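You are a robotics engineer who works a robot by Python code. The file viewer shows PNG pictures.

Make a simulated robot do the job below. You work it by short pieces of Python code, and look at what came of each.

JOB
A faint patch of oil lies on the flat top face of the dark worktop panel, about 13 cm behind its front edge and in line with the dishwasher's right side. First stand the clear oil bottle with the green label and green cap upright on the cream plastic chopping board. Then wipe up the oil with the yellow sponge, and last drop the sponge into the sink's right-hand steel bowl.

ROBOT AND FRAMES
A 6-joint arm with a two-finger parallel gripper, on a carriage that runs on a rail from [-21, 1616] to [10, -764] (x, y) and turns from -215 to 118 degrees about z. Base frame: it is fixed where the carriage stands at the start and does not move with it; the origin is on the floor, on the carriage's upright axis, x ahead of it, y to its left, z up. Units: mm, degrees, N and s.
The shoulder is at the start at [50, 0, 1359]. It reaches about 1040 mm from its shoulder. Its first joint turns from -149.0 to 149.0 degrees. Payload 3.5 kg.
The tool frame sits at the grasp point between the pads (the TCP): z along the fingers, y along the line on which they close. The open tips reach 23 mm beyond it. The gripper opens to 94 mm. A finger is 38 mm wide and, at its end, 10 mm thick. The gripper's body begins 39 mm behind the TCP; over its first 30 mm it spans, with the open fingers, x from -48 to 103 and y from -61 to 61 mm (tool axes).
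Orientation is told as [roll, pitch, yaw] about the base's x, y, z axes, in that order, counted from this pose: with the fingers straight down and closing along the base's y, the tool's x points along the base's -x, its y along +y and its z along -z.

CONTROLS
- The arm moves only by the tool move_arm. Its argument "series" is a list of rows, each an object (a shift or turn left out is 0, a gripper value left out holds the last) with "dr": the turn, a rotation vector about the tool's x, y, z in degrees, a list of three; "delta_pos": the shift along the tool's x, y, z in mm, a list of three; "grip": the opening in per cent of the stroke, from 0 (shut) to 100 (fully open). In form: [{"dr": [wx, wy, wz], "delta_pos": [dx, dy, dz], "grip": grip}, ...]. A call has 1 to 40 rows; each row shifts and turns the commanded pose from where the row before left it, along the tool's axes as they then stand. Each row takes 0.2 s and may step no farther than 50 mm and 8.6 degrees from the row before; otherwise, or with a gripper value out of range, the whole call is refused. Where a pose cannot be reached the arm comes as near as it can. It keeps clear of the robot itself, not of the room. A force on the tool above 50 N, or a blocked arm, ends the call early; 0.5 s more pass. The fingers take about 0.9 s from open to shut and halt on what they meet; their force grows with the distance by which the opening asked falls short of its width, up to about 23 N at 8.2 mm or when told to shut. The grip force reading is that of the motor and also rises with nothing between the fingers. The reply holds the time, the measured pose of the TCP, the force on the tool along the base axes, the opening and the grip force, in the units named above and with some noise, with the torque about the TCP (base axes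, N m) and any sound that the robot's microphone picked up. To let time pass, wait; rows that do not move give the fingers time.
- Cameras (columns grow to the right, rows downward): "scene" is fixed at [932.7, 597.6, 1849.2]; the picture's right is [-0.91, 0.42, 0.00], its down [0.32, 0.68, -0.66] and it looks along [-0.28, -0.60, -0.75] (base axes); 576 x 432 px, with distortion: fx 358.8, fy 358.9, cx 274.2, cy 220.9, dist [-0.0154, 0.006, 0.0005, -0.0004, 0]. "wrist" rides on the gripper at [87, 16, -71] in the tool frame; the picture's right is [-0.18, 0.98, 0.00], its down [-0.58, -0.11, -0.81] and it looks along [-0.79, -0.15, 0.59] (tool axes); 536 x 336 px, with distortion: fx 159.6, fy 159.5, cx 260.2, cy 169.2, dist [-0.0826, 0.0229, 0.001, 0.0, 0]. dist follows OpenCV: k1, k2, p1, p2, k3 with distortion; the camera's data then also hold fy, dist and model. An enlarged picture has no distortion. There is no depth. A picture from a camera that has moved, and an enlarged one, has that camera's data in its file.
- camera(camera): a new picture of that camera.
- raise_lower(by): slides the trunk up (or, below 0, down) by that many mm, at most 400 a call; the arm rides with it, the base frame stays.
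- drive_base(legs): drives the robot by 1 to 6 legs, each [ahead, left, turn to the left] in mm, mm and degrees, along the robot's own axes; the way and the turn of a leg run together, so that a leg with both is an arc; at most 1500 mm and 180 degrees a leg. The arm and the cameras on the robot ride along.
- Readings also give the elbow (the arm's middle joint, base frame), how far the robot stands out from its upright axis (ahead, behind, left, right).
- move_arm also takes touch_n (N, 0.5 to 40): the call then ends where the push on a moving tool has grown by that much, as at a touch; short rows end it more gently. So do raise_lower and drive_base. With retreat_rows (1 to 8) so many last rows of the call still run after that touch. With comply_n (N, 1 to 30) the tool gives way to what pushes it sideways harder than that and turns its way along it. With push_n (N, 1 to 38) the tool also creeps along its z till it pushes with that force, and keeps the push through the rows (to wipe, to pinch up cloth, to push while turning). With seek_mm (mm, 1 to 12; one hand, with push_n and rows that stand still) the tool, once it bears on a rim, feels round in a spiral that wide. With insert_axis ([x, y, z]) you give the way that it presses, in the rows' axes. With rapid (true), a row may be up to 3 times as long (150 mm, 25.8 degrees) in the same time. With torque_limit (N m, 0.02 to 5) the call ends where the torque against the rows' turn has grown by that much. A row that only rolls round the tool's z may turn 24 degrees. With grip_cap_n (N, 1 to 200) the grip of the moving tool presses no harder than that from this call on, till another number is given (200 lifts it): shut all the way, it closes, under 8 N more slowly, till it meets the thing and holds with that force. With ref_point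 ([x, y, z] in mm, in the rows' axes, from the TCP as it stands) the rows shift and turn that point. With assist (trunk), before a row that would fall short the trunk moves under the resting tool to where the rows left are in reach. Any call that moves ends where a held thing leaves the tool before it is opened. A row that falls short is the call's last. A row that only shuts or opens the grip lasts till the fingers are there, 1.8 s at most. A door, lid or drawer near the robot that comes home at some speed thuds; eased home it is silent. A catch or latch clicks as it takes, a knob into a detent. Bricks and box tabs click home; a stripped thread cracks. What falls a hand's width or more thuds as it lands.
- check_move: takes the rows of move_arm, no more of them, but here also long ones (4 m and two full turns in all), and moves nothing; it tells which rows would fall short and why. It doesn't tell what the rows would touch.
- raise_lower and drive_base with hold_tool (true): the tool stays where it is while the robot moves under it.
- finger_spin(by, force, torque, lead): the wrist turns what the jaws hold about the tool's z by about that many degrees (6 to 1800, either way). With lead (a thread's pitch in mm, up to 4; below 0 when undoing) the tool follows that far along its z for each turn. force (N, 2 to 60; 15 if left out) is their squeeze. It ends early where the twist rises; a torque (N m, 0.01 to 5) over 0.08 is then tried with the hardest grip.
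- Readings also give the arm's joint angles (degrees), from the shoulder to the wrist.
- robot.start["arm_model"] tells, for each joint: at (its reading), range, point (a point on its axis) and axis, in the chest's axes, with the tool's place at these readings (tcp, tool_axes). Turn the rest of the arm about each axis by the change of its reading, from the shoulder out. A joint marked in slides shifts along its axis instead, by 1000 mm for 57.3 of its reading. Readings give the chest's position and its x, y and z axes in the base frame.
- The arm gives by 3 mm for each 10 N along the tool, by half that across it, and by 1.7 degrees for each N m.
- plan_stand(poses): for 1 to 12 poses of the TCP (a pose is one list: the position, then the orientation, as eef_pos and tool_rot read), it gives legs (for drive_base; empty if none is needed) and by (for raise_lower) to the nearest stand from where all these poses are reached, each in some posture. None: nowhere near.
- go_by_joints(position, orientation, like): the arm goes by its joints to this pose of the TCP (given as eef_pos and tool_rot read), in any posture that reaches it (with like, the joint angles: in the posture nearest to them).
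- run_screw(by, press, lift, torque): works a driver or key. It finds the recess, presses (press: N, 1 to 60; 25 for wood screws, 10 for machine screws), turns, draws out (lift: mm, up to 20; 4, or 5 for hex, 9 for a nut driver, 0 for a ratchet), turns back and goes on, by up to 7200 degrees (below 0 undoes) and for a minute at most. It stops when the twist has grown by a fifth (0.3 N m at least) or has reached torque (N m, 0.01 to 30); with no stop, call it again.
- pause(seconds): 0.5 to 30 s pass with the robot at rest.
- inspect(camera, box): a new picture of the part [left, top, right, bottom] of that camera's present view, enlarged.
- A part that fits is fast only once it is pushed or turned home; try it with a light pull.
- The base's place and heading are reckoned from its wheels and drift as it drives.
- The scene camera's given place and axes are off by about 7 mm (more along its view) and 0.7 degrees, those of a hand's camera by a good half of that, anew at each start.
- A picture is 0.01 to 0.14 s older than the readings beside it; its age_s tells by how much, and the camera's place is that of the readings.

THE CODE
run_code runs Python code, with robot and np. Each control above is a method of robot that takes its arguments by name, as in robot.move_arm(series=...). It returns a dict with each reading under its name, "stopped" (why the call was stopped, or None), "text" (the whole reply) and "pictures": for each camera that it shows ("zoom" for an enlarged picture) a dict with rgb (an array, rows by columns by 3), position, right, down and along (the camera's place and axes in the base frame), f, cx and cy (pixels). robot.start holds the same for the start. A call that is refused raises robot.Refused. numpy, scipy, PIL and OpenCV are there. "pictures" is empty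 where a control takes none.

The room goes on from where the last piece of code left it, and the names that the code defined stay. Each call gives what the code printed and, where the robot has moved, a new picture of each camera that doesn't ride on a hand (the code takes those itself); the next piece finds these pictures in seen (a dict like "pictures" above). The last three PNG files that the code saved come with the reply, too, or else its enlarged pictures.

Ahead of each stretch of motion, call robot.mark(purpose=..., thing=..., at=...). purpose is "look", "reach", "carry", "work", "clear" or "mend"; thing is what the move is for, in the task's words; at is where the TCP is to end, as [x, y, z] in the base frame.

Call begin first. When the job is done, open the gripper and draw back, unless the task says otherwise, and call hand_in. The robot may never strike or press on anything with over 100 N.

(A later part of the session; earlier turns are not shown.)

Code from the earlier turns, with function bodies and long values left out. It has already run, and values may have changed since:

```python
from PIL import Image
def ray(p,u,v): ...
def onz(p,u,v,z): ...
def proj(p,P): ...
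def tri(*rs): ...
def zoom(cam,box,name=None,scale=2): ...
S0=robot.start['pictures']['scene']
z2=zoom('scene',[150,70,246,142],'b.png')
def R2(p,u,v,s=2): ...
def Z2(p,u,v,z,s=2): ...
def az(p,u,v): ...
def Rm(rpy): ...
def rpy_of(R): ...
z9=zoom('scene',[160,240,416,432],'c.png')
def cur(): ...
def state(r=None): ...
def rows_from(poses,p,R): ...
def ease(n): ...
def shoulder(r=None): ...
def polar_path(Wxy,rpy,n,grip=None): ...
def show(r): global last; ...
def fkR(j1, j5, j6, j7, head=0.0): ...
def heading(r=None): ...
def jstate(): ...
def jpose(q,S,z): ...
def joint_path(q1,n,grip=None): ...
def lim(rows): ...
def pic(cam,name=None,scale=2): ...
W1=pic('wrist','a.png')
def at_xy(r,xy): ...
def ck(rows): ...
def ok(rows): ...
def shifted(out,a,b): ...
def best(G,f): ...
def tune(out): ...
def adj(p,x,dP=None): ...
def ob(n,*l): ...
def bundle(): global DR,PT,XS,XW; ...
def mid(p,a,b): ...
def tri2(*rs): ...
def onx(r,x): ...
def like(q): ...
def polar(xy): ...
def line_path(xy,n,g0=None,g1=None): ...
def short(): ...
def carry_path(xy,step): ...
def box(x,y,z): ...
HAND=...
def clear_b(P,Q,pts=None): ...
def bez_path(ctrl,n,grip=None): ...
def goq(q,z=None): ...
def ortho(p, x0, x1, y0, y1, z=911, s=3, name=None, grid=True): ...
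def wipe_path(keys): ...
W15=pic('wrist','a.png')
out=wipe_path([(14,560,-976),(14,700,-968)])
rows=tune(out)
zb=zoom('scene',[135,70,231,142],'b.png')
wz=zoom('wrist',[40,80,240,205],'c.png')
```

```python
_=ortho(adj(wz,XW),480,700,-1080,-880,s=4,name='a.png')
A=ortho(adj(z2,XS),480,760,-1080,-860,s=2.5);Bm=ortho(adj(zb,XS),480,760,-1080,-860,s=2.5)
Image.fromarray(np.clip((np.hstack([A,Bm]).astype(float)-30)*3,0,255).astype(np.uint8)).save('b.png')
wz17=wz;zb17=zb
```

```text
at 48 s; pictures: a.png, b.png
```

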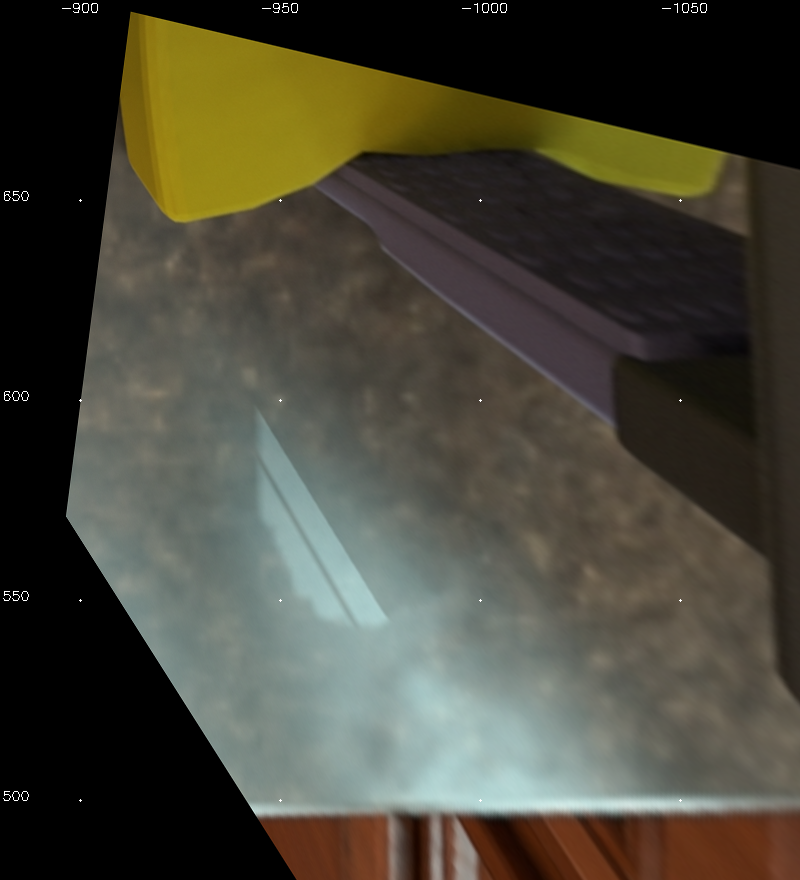

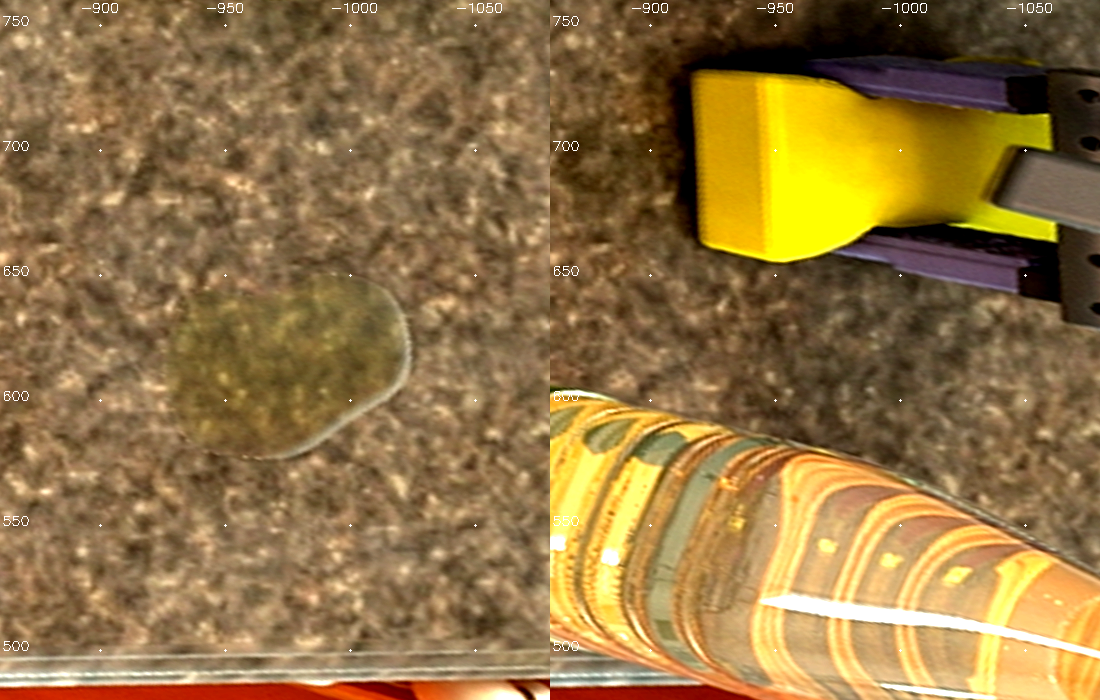

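```python
robot.mark(purpose='work',thing='patch of oil',at=[705,-970,937])
show(robot.raise_lower(by=-1.7))
out=wipe_path([(15,540,-990),(15,705,-970)])
rows=tune(out)
show(robot.move_arm(series=rows));print(short())
W18=pic('wrist','a.png');zb=zoom('scene',[135,70,231,142])
wz=zoom('wrist',[40,80,240,205],'c.png')
def cmp(*zs,name='b.png'):
    ims=[ortho(adj(z,XS),480,760,-1080,-860,s=2) for z in zs]
    Image.fromarray(np.clip((np.hstack(ims).astype(float)-30)*3,0,255).astype(np.uint8)).save(name)
cmp(z2,zb17,zb);zb18=zb;wz18=wz
```

```text
{'stopped': None, 'clock': 48.8, 'eef_pos': [698.9, -966.5, 937.9], 'tool_rot': [-0.1, 0.0, -86.9], 'wrist_force': [-2.8, 1.0, 7.6], 'wrist_torque': [-0.07, 0.11, -0.04], 'opening': 53.0, 'grasp_force': 5.9, 'joint angles': [22.5, 0.0, 8.4, 8.4, 0.0, -90.1, 64.3], 'chest position': [8.8, -700.8, 1110.1]}
tuned (np.float64(0.25), np.float64(3.5)) (np.float64(-1.125), np.float64(3.75)) (np.float64(15.1), np.float64(0.0)) True
{'stopped': None, 'clock': 55.1, 'eef_pos': [705.9, -969.9, 938.0], 'tool_rot': [-0.1, 0.1, -86.9], 'wrist_force': [-1.6, -0.1, 5.1], 'wrist_torque': [-0.03, 0.09, 0.01], 'opening': 52.9, 'grasp_force': 5.7, 'joint angles': [22.6, 0.0, 8.6, 8.6, 0.0, -90.2, 64.2], 'chest position': [9.2, -700.9, 1110.1]}
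[]
at 55 s; pictures: scene, a.png, c.png, b.png
```

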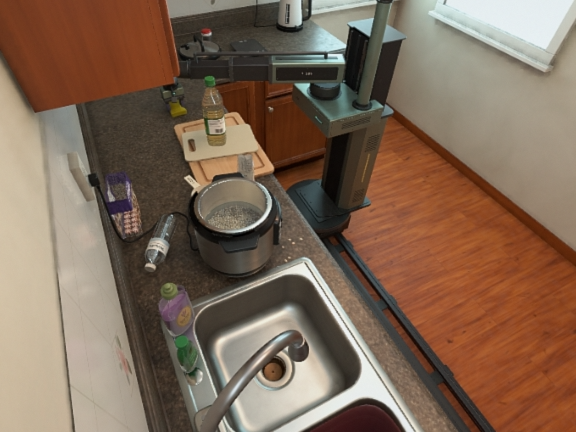

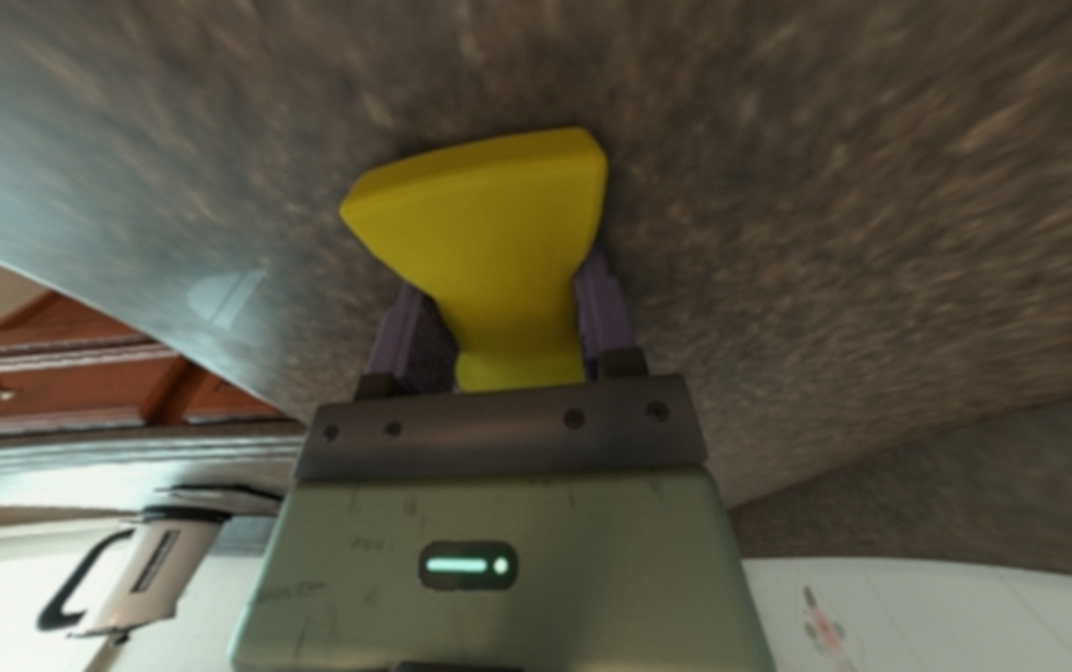

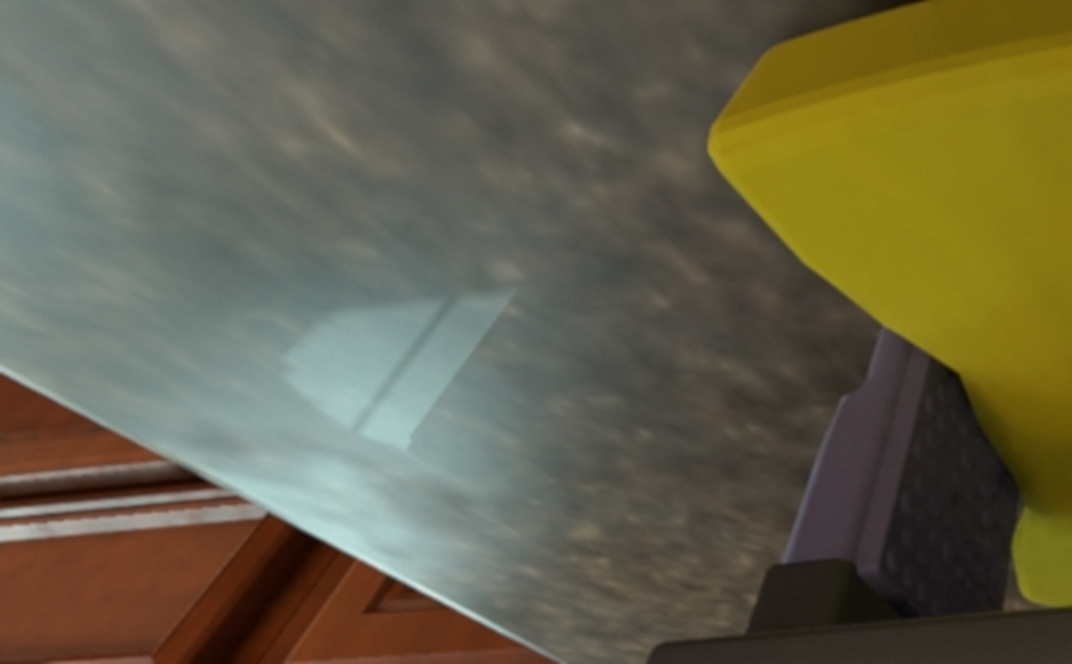

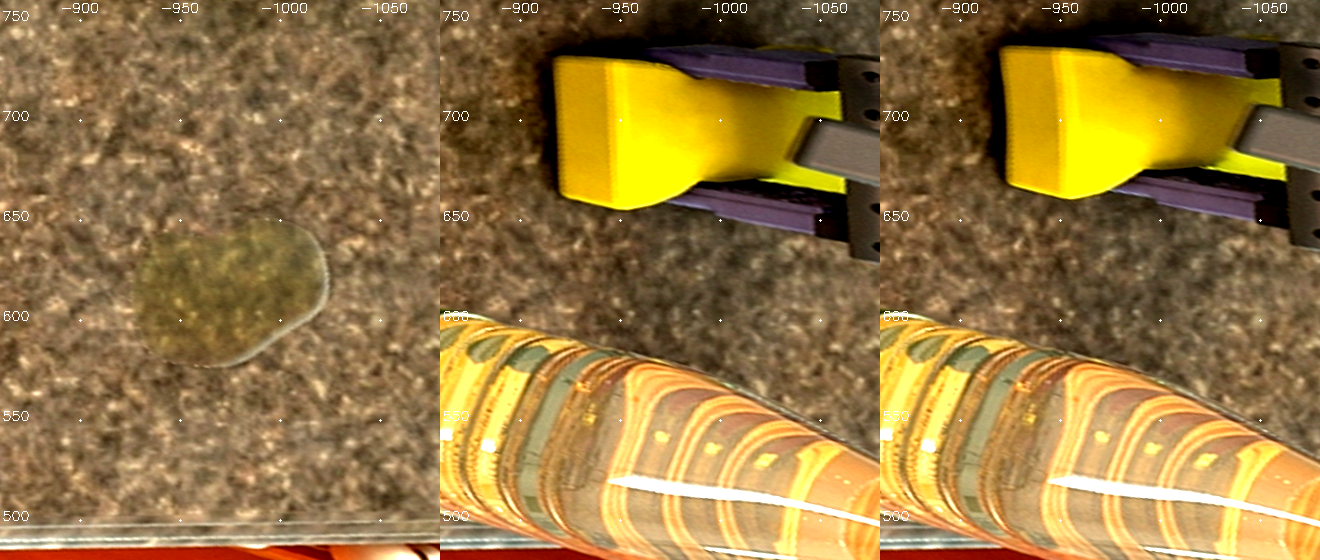

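```python
from scipy.ndimage import gaussian_filter as gf
def O(z,X=None,s=2): return ortho(adj(z,XS if X is None else X),480,760,-1080,-860,s=s,grid=False).astype(float)
def ratio(a,b,sg=5,gain=3):
    r=gf(a,(sg,sg,0))/(gf(b,(sg,sg,0))+1e-3);r/=np.median(r[(r.mean(2)>.7)&(r.mean(2)<1.3)],0)
    return np.clip(128+(r-1)*128*gain,0,255).astype(np.uint8)
Image.fromarray(np.hstack([ratio(O(zb17),O(z2)),ratio(O(zb18),O(z2)),ratio(O(zb18),O(zb17))])).save('a.png')
Image.fromarray(np.hstack([ortho(adj(z,XW),480,680,-1070,-890,s=3.5) for z in (wz17,wz18)])).save('b.png')
_=zoom('wrist',[80,115,190,184],'c.png')
```

```text
at 55 s; pictures: a.png, b.png, c.png
```

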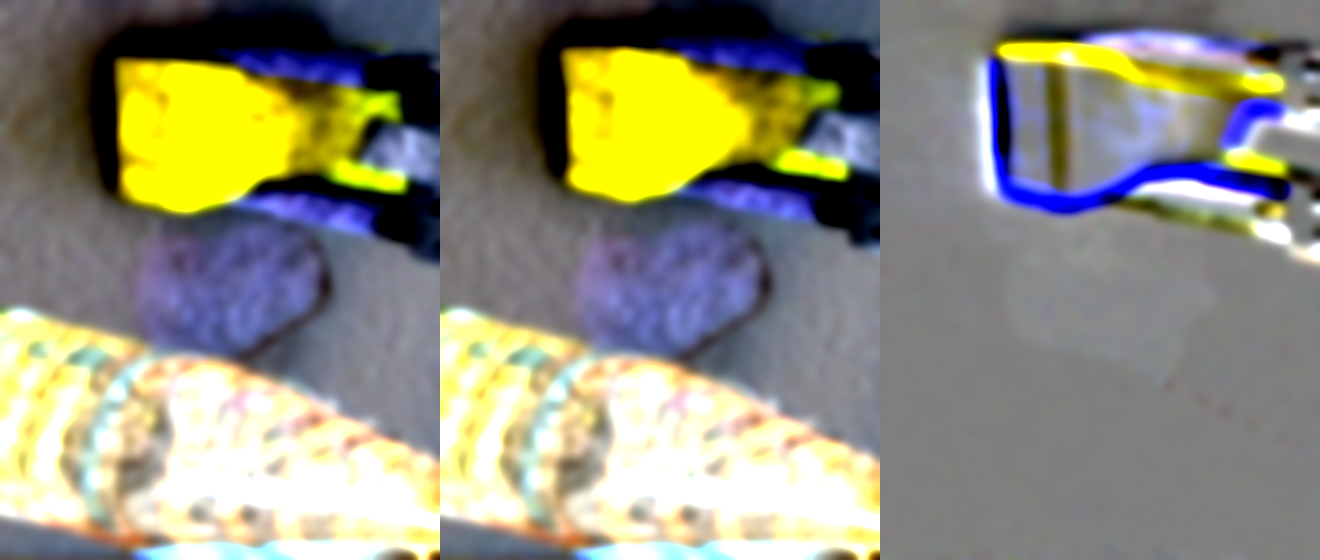

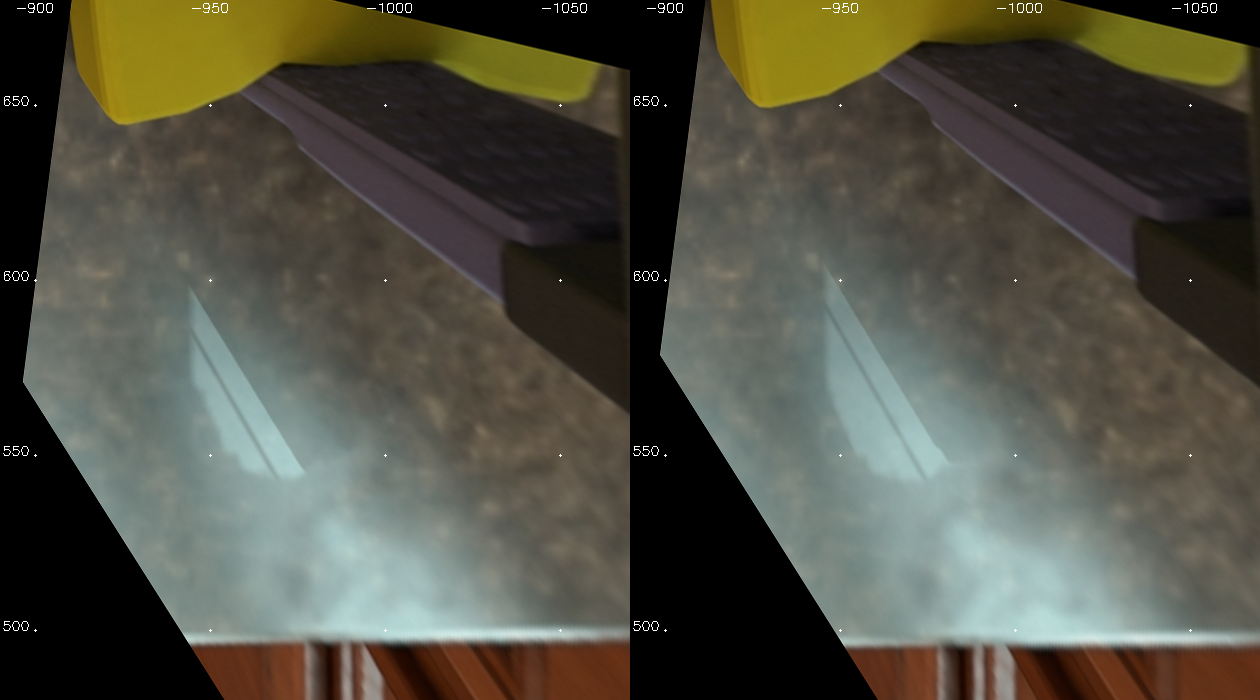

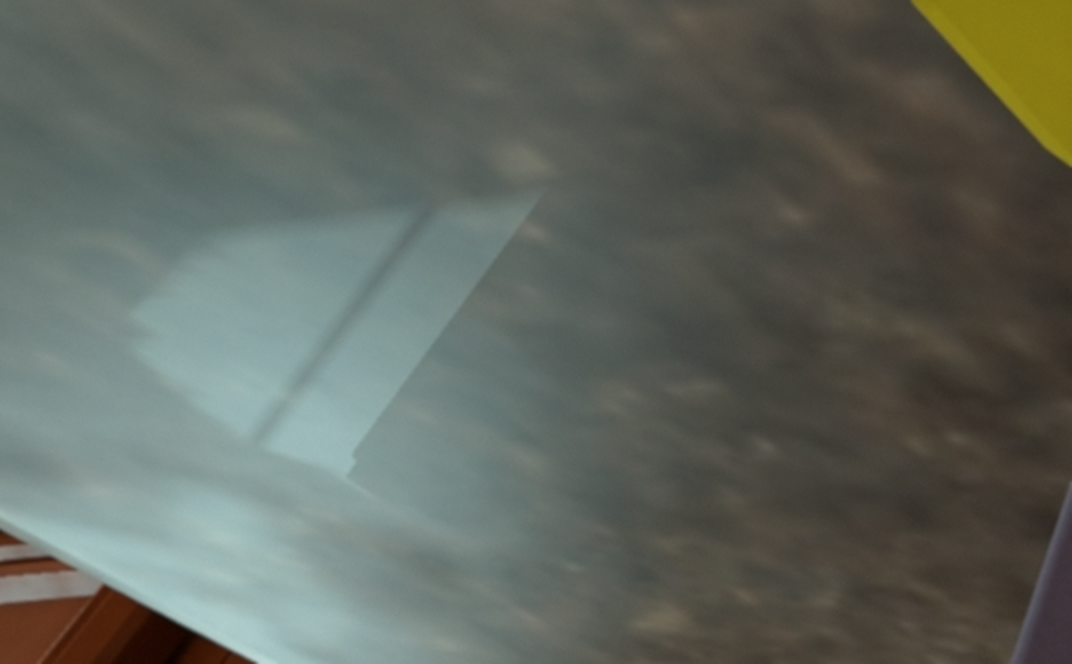

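```python
def meanbox(z,x0,x1,y0,y1):
    return ortho(adj(z,XS),x0,x1,y0,y1,s=2,grid=False).astype(float).mean()
def film(z): 
    ref=(meanbox(z,570,610,-1065,-1035)+meanbox(z,610,640,-925,-895))/2
    return round(meanbox(z,600,630,-1000,-955)/ref,3),round(meanbox(z,577,584,-1005,-997)/meanbox(z,570,590,-1045,-1025),3)
print([film(z) for z in (z2,zb17,zb18)])
out=wipe_path([(8,548,-980),(6,645,-980),(6,548,-976),(6,645,-984),(6,548,-980),(8,705,-972)])
rows=tune(out)
robot.mark(purpose='work',thing='patch of oil',at=[705,-972,937])
show(robot.move_arm(series=rows));print(short())
W19=pic('wrist','a.png');zb19=zoom('scene',[135,70,231,142]);wz19=zoom('wrist',[40,80,240,205],'c.png')
print(film(zb19))
Image.fromarray(np.hstack([np.clip((O(zb19)-30)*3,0,255).astype(np.uint8),ratio(O(zb19),O(zb18),gain=6),ratio(O(zb19),O(zb17),gain=6)])).save('b.png')
```

```text
[(np.float64(0.898), np.float64(1.015)), (np.float64(0.855), np.float64(0.863)), (np.float64(0.877), np.float64(0.88))]
tuned (np.float64(1.75), np.float64(2.5)) (np.float64(-0.4375), np.float64(3.125)) (np.float64(26.7), np.float64(0.0)) True
{'stopped': None, 'clock': 63.5, 'eef_pos': [704.7, -971.8, 937.5], 'tool_rot': [-0.1, 0.1, -86.9], 'wrist_force': [-2.7, 0.0, 4.1], 'wrist_torque': [0.01, 0.09, 0.01], 'opening': 53.1, 'grasp_force': 5.4, 'joint angles': [22.7, 0.0, 8.6, 8.6, 0.0, -90.2, 64.2], 'chest position': [9.1, -700.9, 1110.1]}
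[]
(np.float64(0.9), np.float64(0.904))
at 64 s; pictures: scene, a.png, c.png, b.png
```

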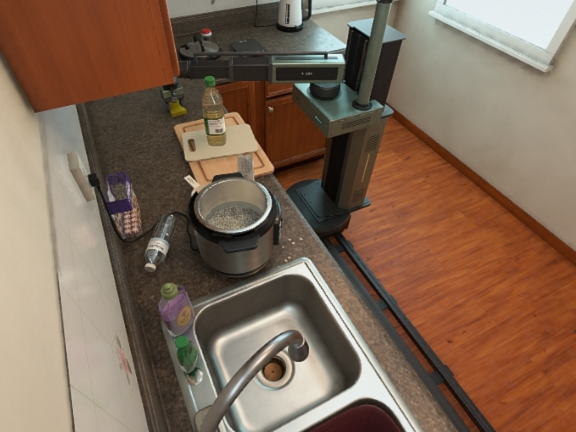

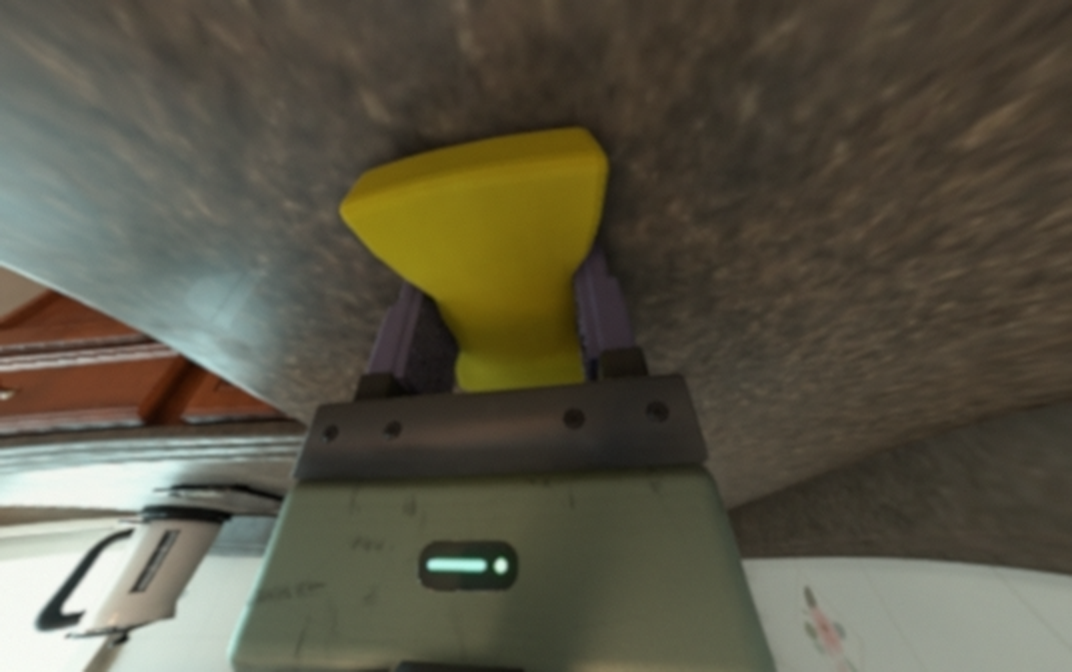

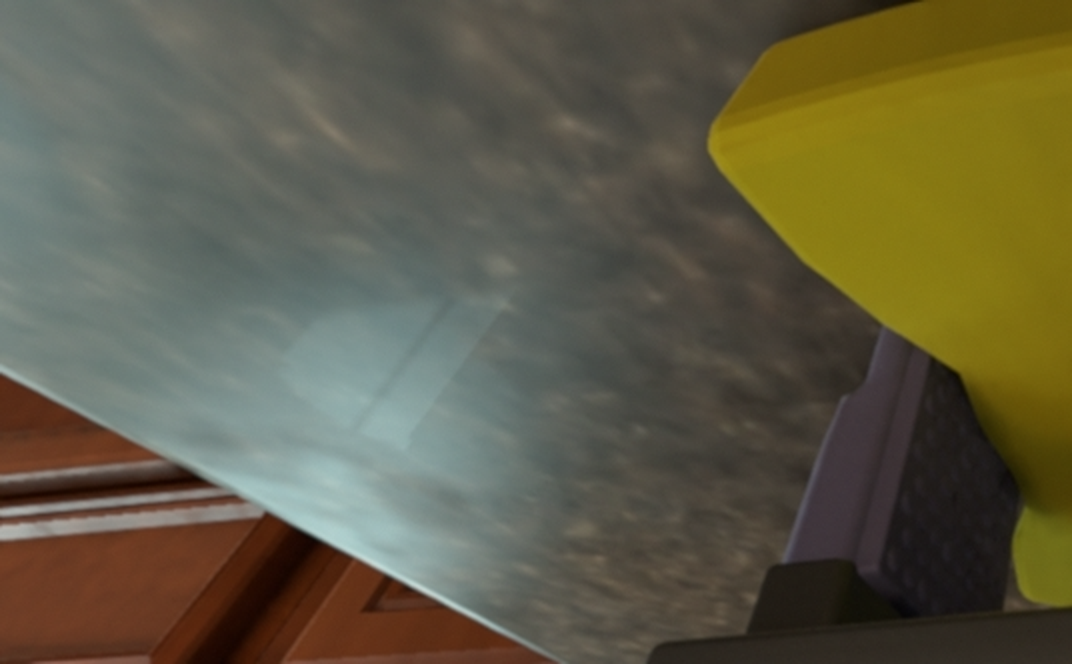

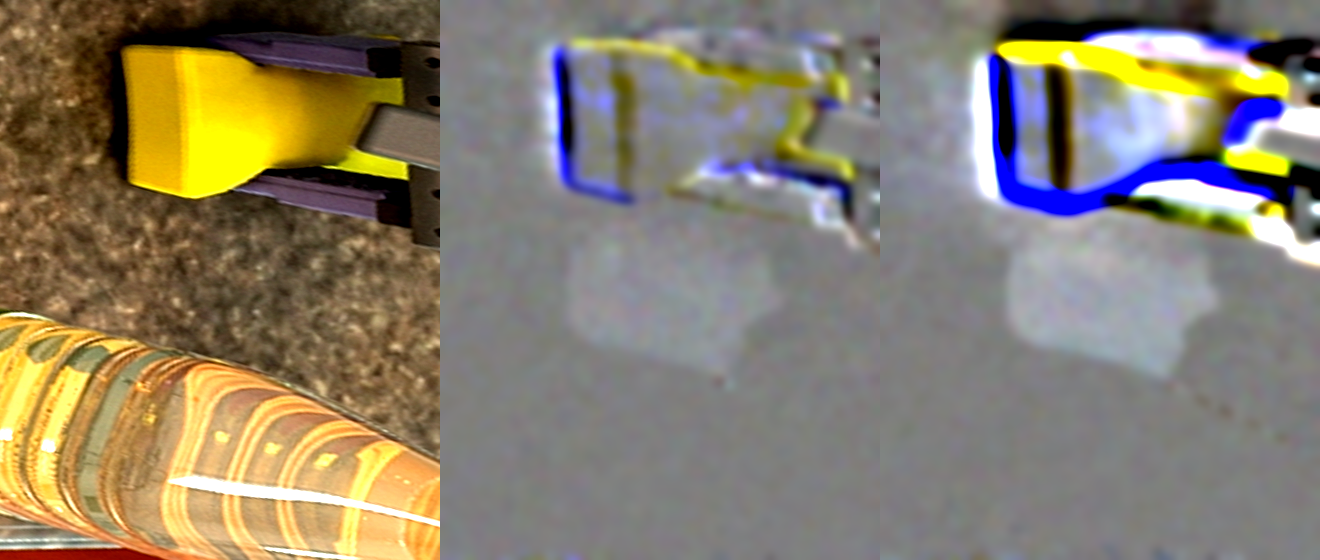

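```python
show(robot.pause(seconds=5))
zb20=zoom('scene',[135,70,231,142]);wz20=zoom('wrist',[40,80,240,205],'c.png')
print(film(zb19),film(zb20))
Image.fromarray(np.hstack([np.clip((O(zb20)-30)*3,0,255).astype(np.uint8),ratio(O(zb20),O(zb19),gain=10),ratio(O(zb19),O(zb18),gain=10)])).save('b.png')
```

```text
{'stopped': None, 'clock': 68.5, 'eef_pos': [704.6, -971.8, 937.5], 'tool_rot': [-0.2, 0.1, -86.8], 'wrist_force': [-2.0, 0.4, 3.4], 'wrist_torque': [0.02, 0.04, -0.01], 'opening': 53.1, 'grasp_force': 5.8, 'joint angles': [22.7, 0.0, 8.6, 8.6, 0.0, -90.1, 64.1], 'chest position': [9.1, -700.9, 1110.1]}
(np.float64(0.9), np.float64(0.904)) (np.float64(0.909), np.float64(0.912))
at 69 s; pictures: scene, c.png, b.png
```

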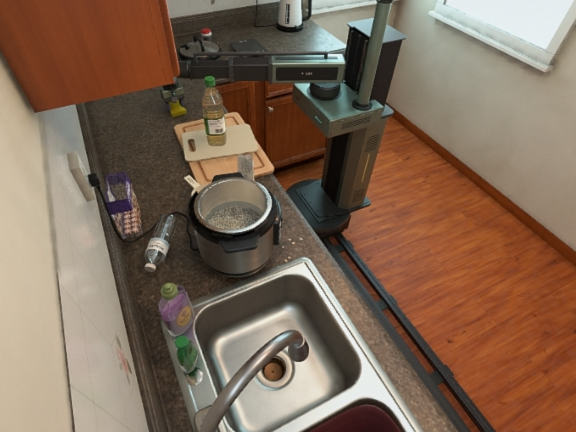

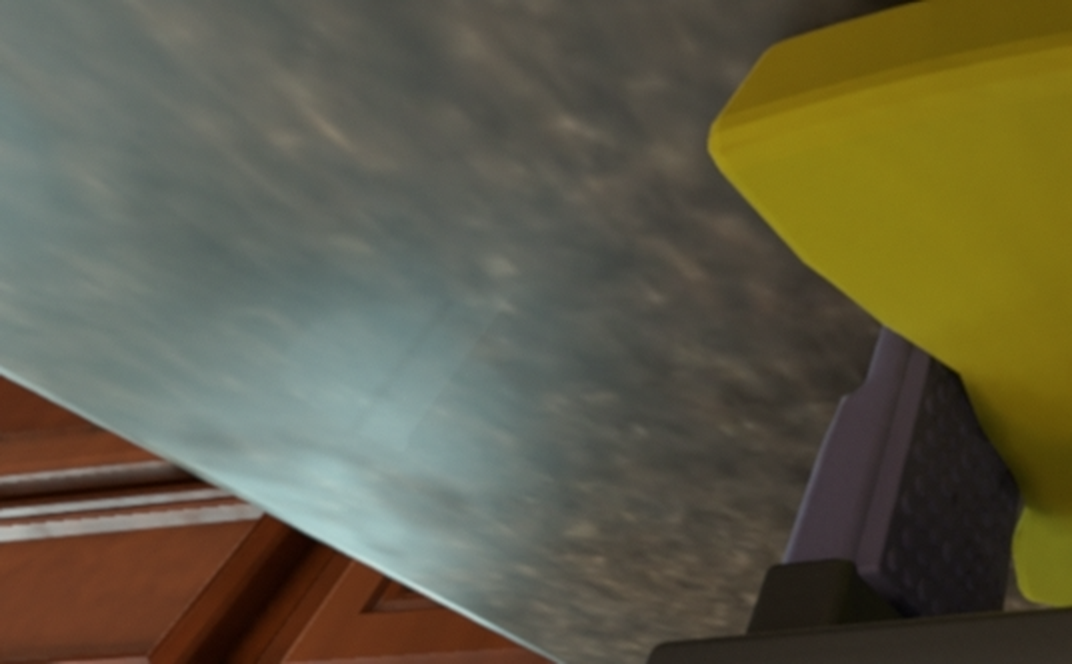

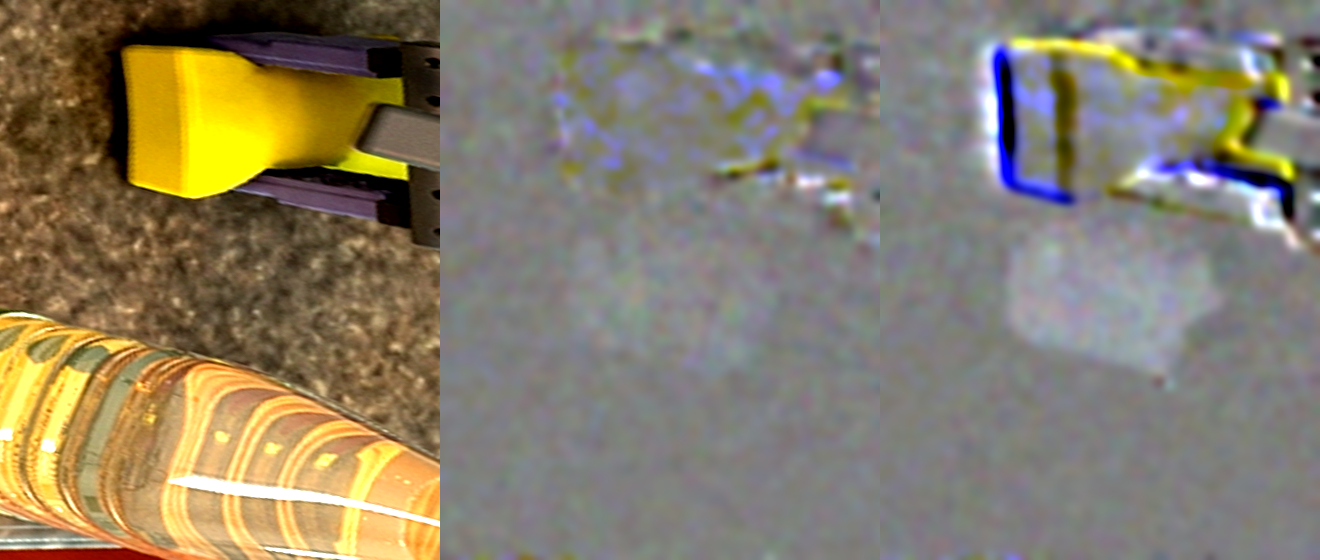

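```python
robot.mark(purpose='carry',thing='yellow sponge',at=[705,-972,1037])
show(robot.raise_lower(by=100))
W21=pic('wrist','a.png');zb21=zoom('scene',[135,70,231,142],'b.png');wz21=zoom('wrist',[60,10,320,173],'c.png')
s9=adj(z9,XS);s0=adj(S0,XS)
print('rim',[Z2(s9,*a,914) for a in [(155,390),(230,285),(570,152),(690,200),(903,560),(850,670),(480,865)]])
for z in (760,740): print('drain',Z2(s9,510,580,z),Z2(s9,592,580,z))
for z in (1050,1100,1150,1200): print('spout',Z2(s9,622,505,z))
for z in (1080,1120): print('cooker handle',Z2(s9,300,60,z),Z2(s9,435,40,z),'panel',Z2(s0,563,440,z-40),'bag',Z2(s0,508,335,z-40))
```

```text
{'stopped': None, 'clock': 70.2, 'eef_pos': [707.6, -972.5, 1037.4], 'tool_rot': [0.1, 0.2, -86.9], 'wrist_force': [-0.4, 0.3, -0.7], 'wrist_torque': [0.01, 0.01, -0.01], 'opening': 53.0, 'grasp_force': 5.7, 'joint angles': [22.7, 0.0, 8.7, 8.7, 0.1, -90.0, 64.2], 'chest position': [9.8, -701.1, 1209.2]}
rim [array([941., 119., 914.]), array([876.6,  69.8, 914. ]), array([632.6,  70.2, 914. ]), array([576. , 137.9, 914. ]), array([580.9, 398. , 914. ]), array([641.3, 435.8, 914. ]), array([864.6, 436.2, 914. ])]
drain [767.5 266.5 760. ] [718.1 289.2 760. ]
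drain [764.4 260.4 740. ] [714.1 283.5 740. ]
spout [ 745.1  345.5 1050. ]
spout [ 756.9  361.4 1100. ]
spout [ 768.7  377.4 1150. ]
spout [ 780.4  393.3 1200. ]
cooker handle [ 802.6   40.6 1080. ] [ 724.4   60.  1080. ] panel [ 604.3  -35.6 1040. ] bag [ 585.9 -292.8 1040. ]
cooker handle [ 809.4   69.7 1120. ] [ 735.2   88.1 1120. ] panel [ 620.5   -4.2 1080. ] bag [ 603.  -248.7 1080. ]
at 70 s; pictures: scene, a.png, b.png, c.png
```

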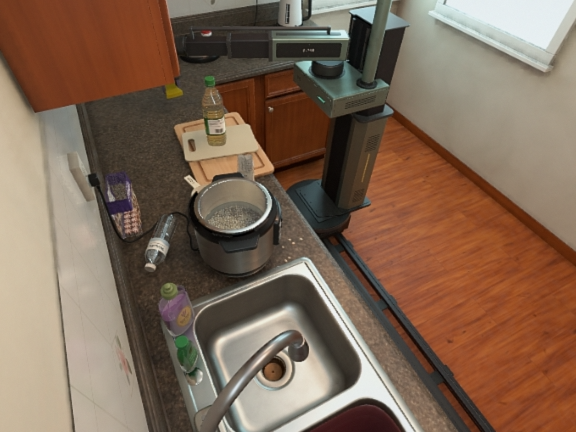

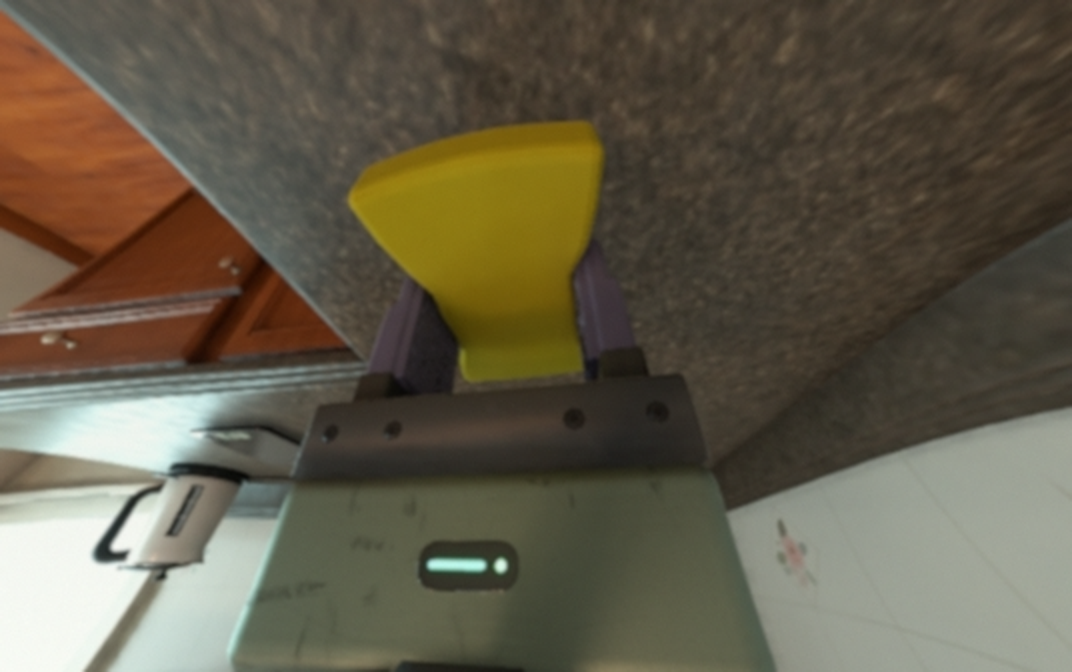

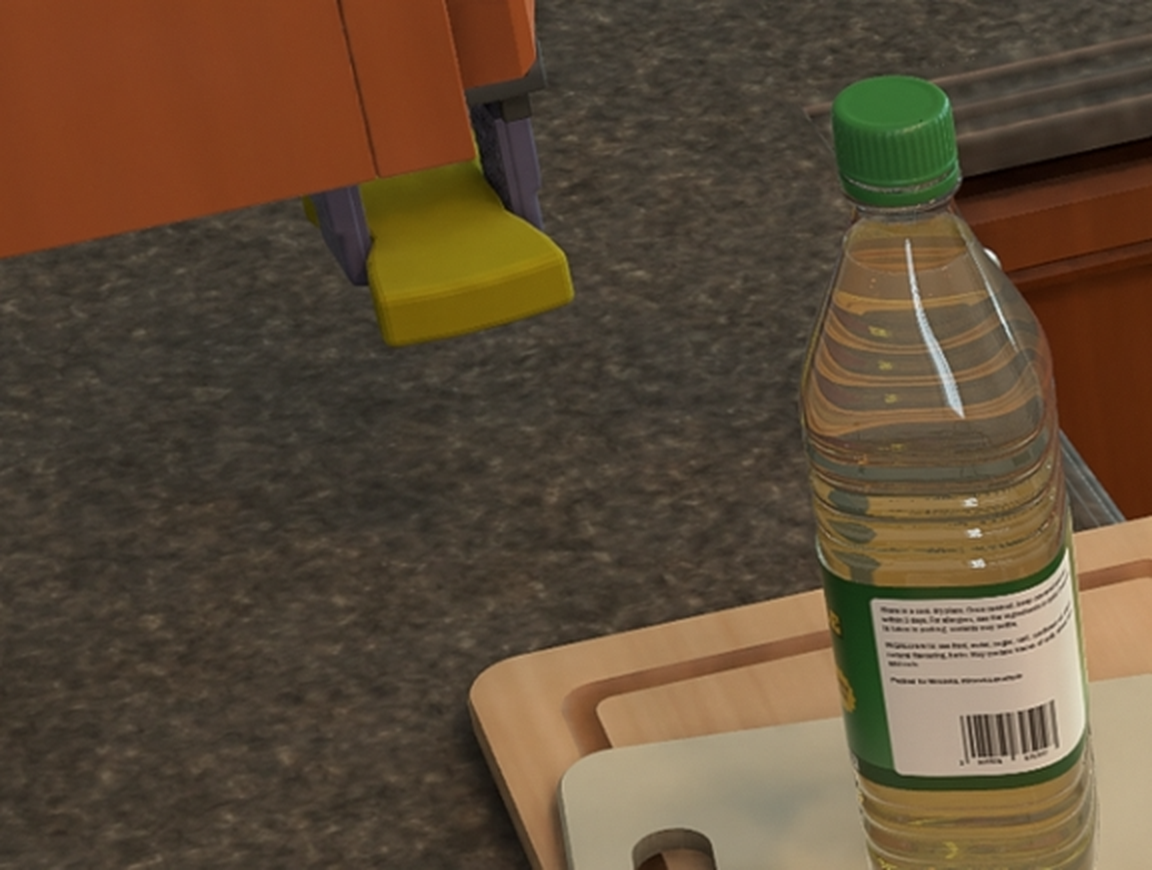

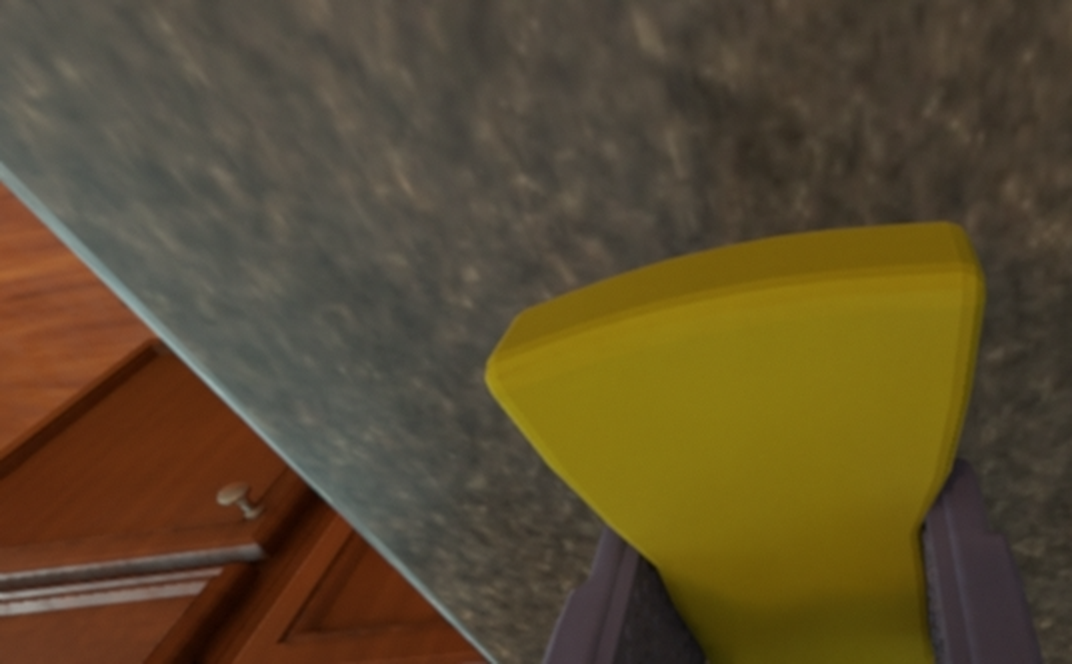

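```python
q=[22,410,0,-90,0];P,Q=jpose(q,shoulder(),shoulder()[2])
qa=jstate()[0];print([round(clear_b(*jpose(qa+(np.array(q)-qa)*s,shoulder(),shoulder()[2]))) for s in np.linspace(0,1,11)],(P+HAND@Q.T)[:,0].max())
robot.mark(purpose='carry',thing='yellow sponge',at=P.tolist())
show(goq(q))
W22=pic('wrist','a.png');wz22=zoom('wrist',[60,80,220,220],'b.png');zb22=zoom('scene',[135,70,231,142])
Image.fromarray(np.hstack([np.clip((O(z2)-30)*3,0,255).astype(np.uint8),np.clip((O(zb22)-30)*3,0,255).astype(np.uint8),ratio(O(zb22),O(z2),gain=5)])).save('c.png');print(film(zb22))
```

```text
[213, 193, 173, 158, 151, 154, 165, 171, 173, 177, 176] 507.3012075899593
{'stopped': None, 'clock': 71.8, 'eef_pos': [440.0, -854.3, 1035.5], 'tool_rot': [-0.1, -0.1, -22.1], 'wrist_force': [-0.5, 0.3, -0.3], 'wrist_torque': [0.02, 0.0, 0.01], 'opening': 53.0, 'grasp_force': 5.9, 'joint angles': [21.9, 0.0, 0.3, 0.3, -0.1, -89.9, 0.1], 'chest position': [9.8, -701.2, 1209.1]}
(np.float64(0.98), np.float64(0.961))
at 72 s; pictures: scene, a.png, b.png, c.png
```

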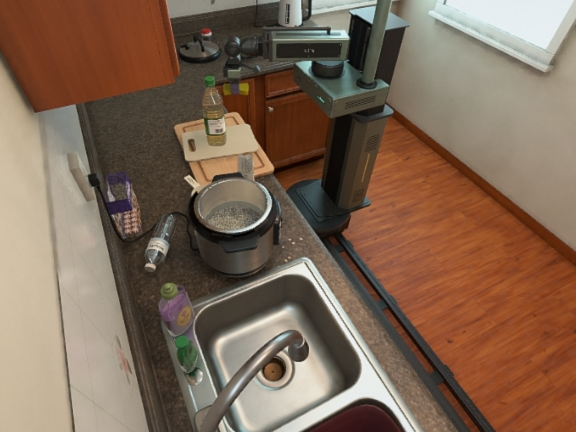

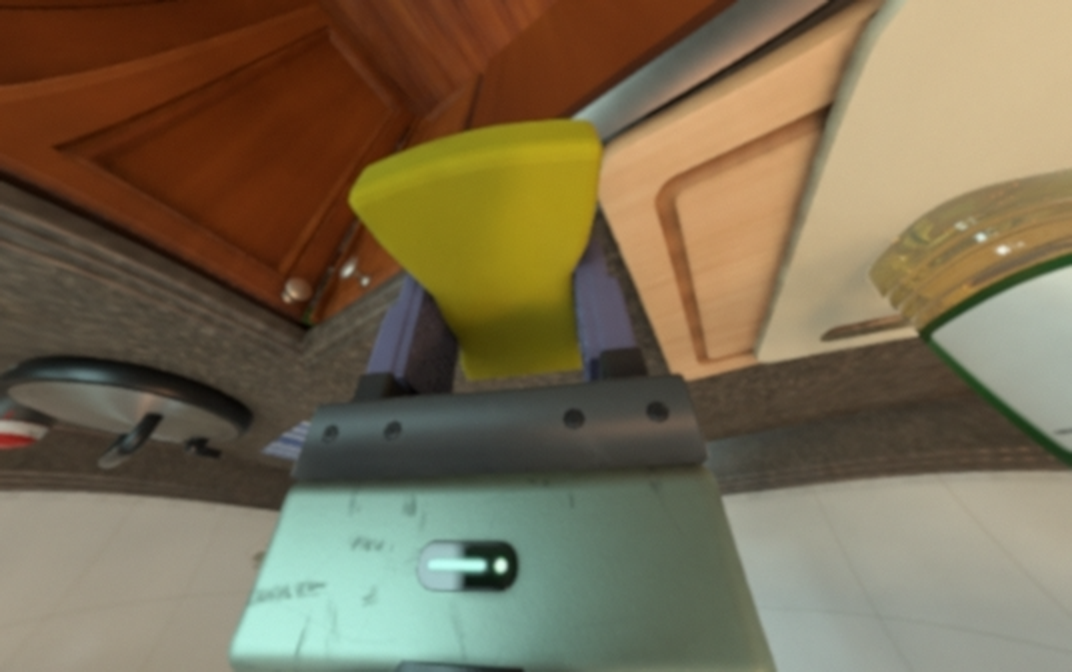

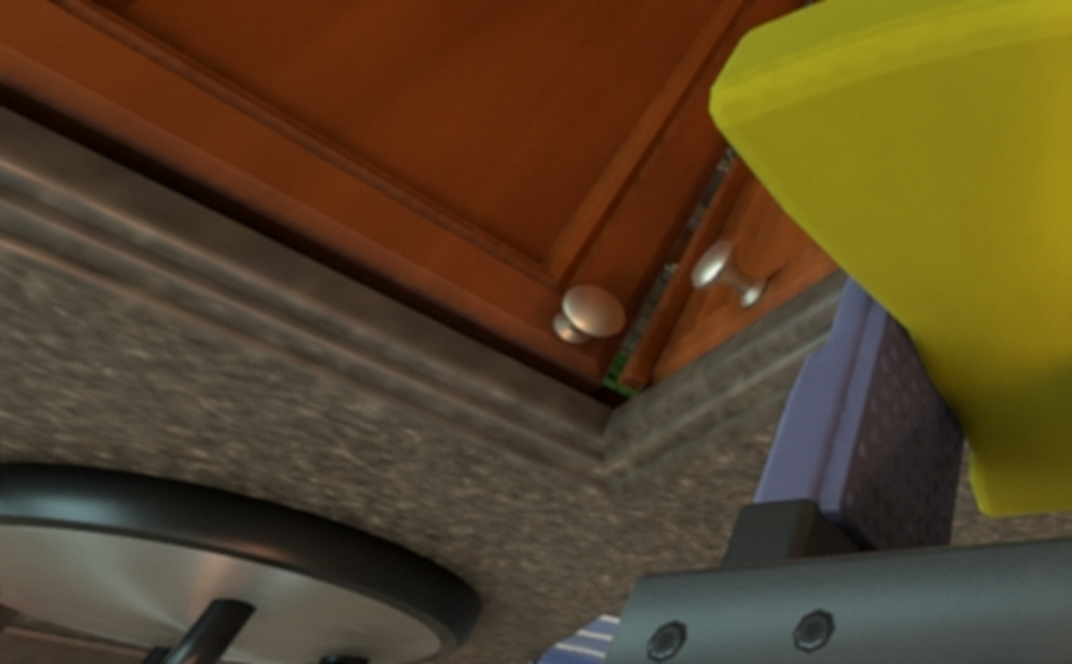

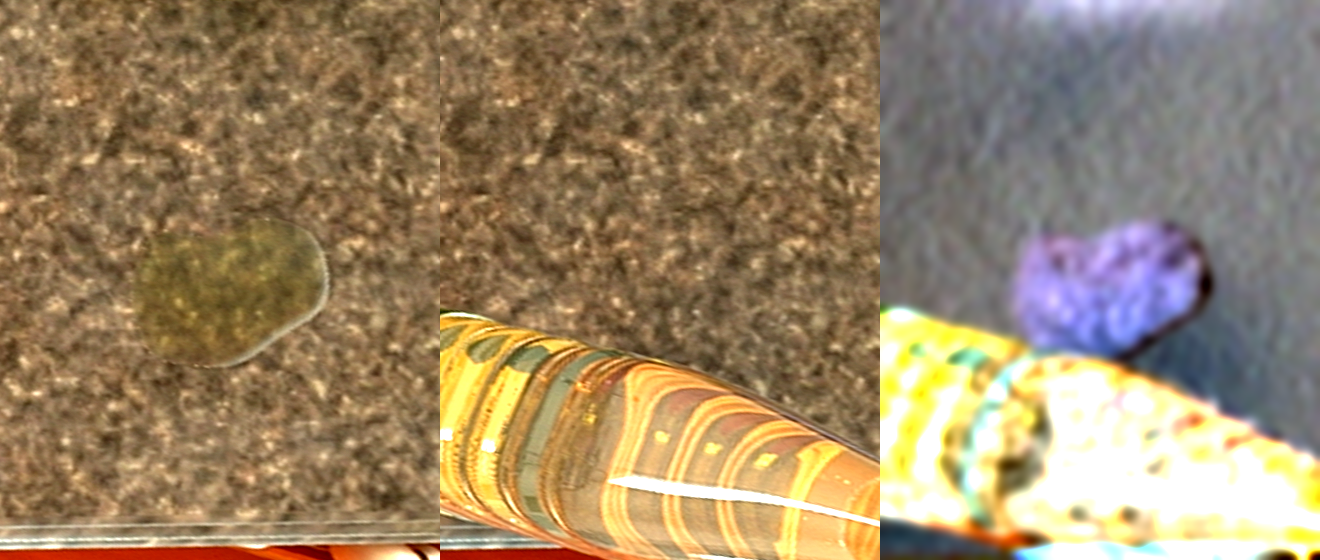

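```python
bag=np.array([Z2(adj(W1,XW),*a,912) for a in [(735,245),(765,228),(828,240)]]);print(bag)
assert bag[:,0].min()>535
robot.mark(purpose='carry',thing='yellow sponge',at=[427,146,1036])
show(robot.drive_base(legs=[[-13,1000,0]]))
W23=pic('wrist','a.png');zb=zoom('scene',[180,200,420,380],'b.png')
p,R=state();print(proj(adj(zb,XS),p+R@np.array([0,36,23]))*2)
```

```text
[[ 624.4 -327.6  912. ]
 [ 592.7 -301.6  912. ]
 [ 614.8 -227.6  912. ]]
{'stopped': None, 'clock': 77.0, 'eef_pos': [433.5, 155.7, 1037.3], 'tool_rot': [-0.2, 0.1, -20.3], 'wrist_force': [0.3, 0.3, -1.1], 'wrist_torque': [-0.01, -0.03, 0.0], 'opening': 53.0, 'grasp_force': 5.6, 'joint angles': [21.9, 0.0, 0.3, 0.3, -0.2, -90.1, 0.2], 'chest position': [-2.6, 295.5, 1209.5]}
[891.6 304.2]
at 77 s; pictures: scene, a.png, b.png
```

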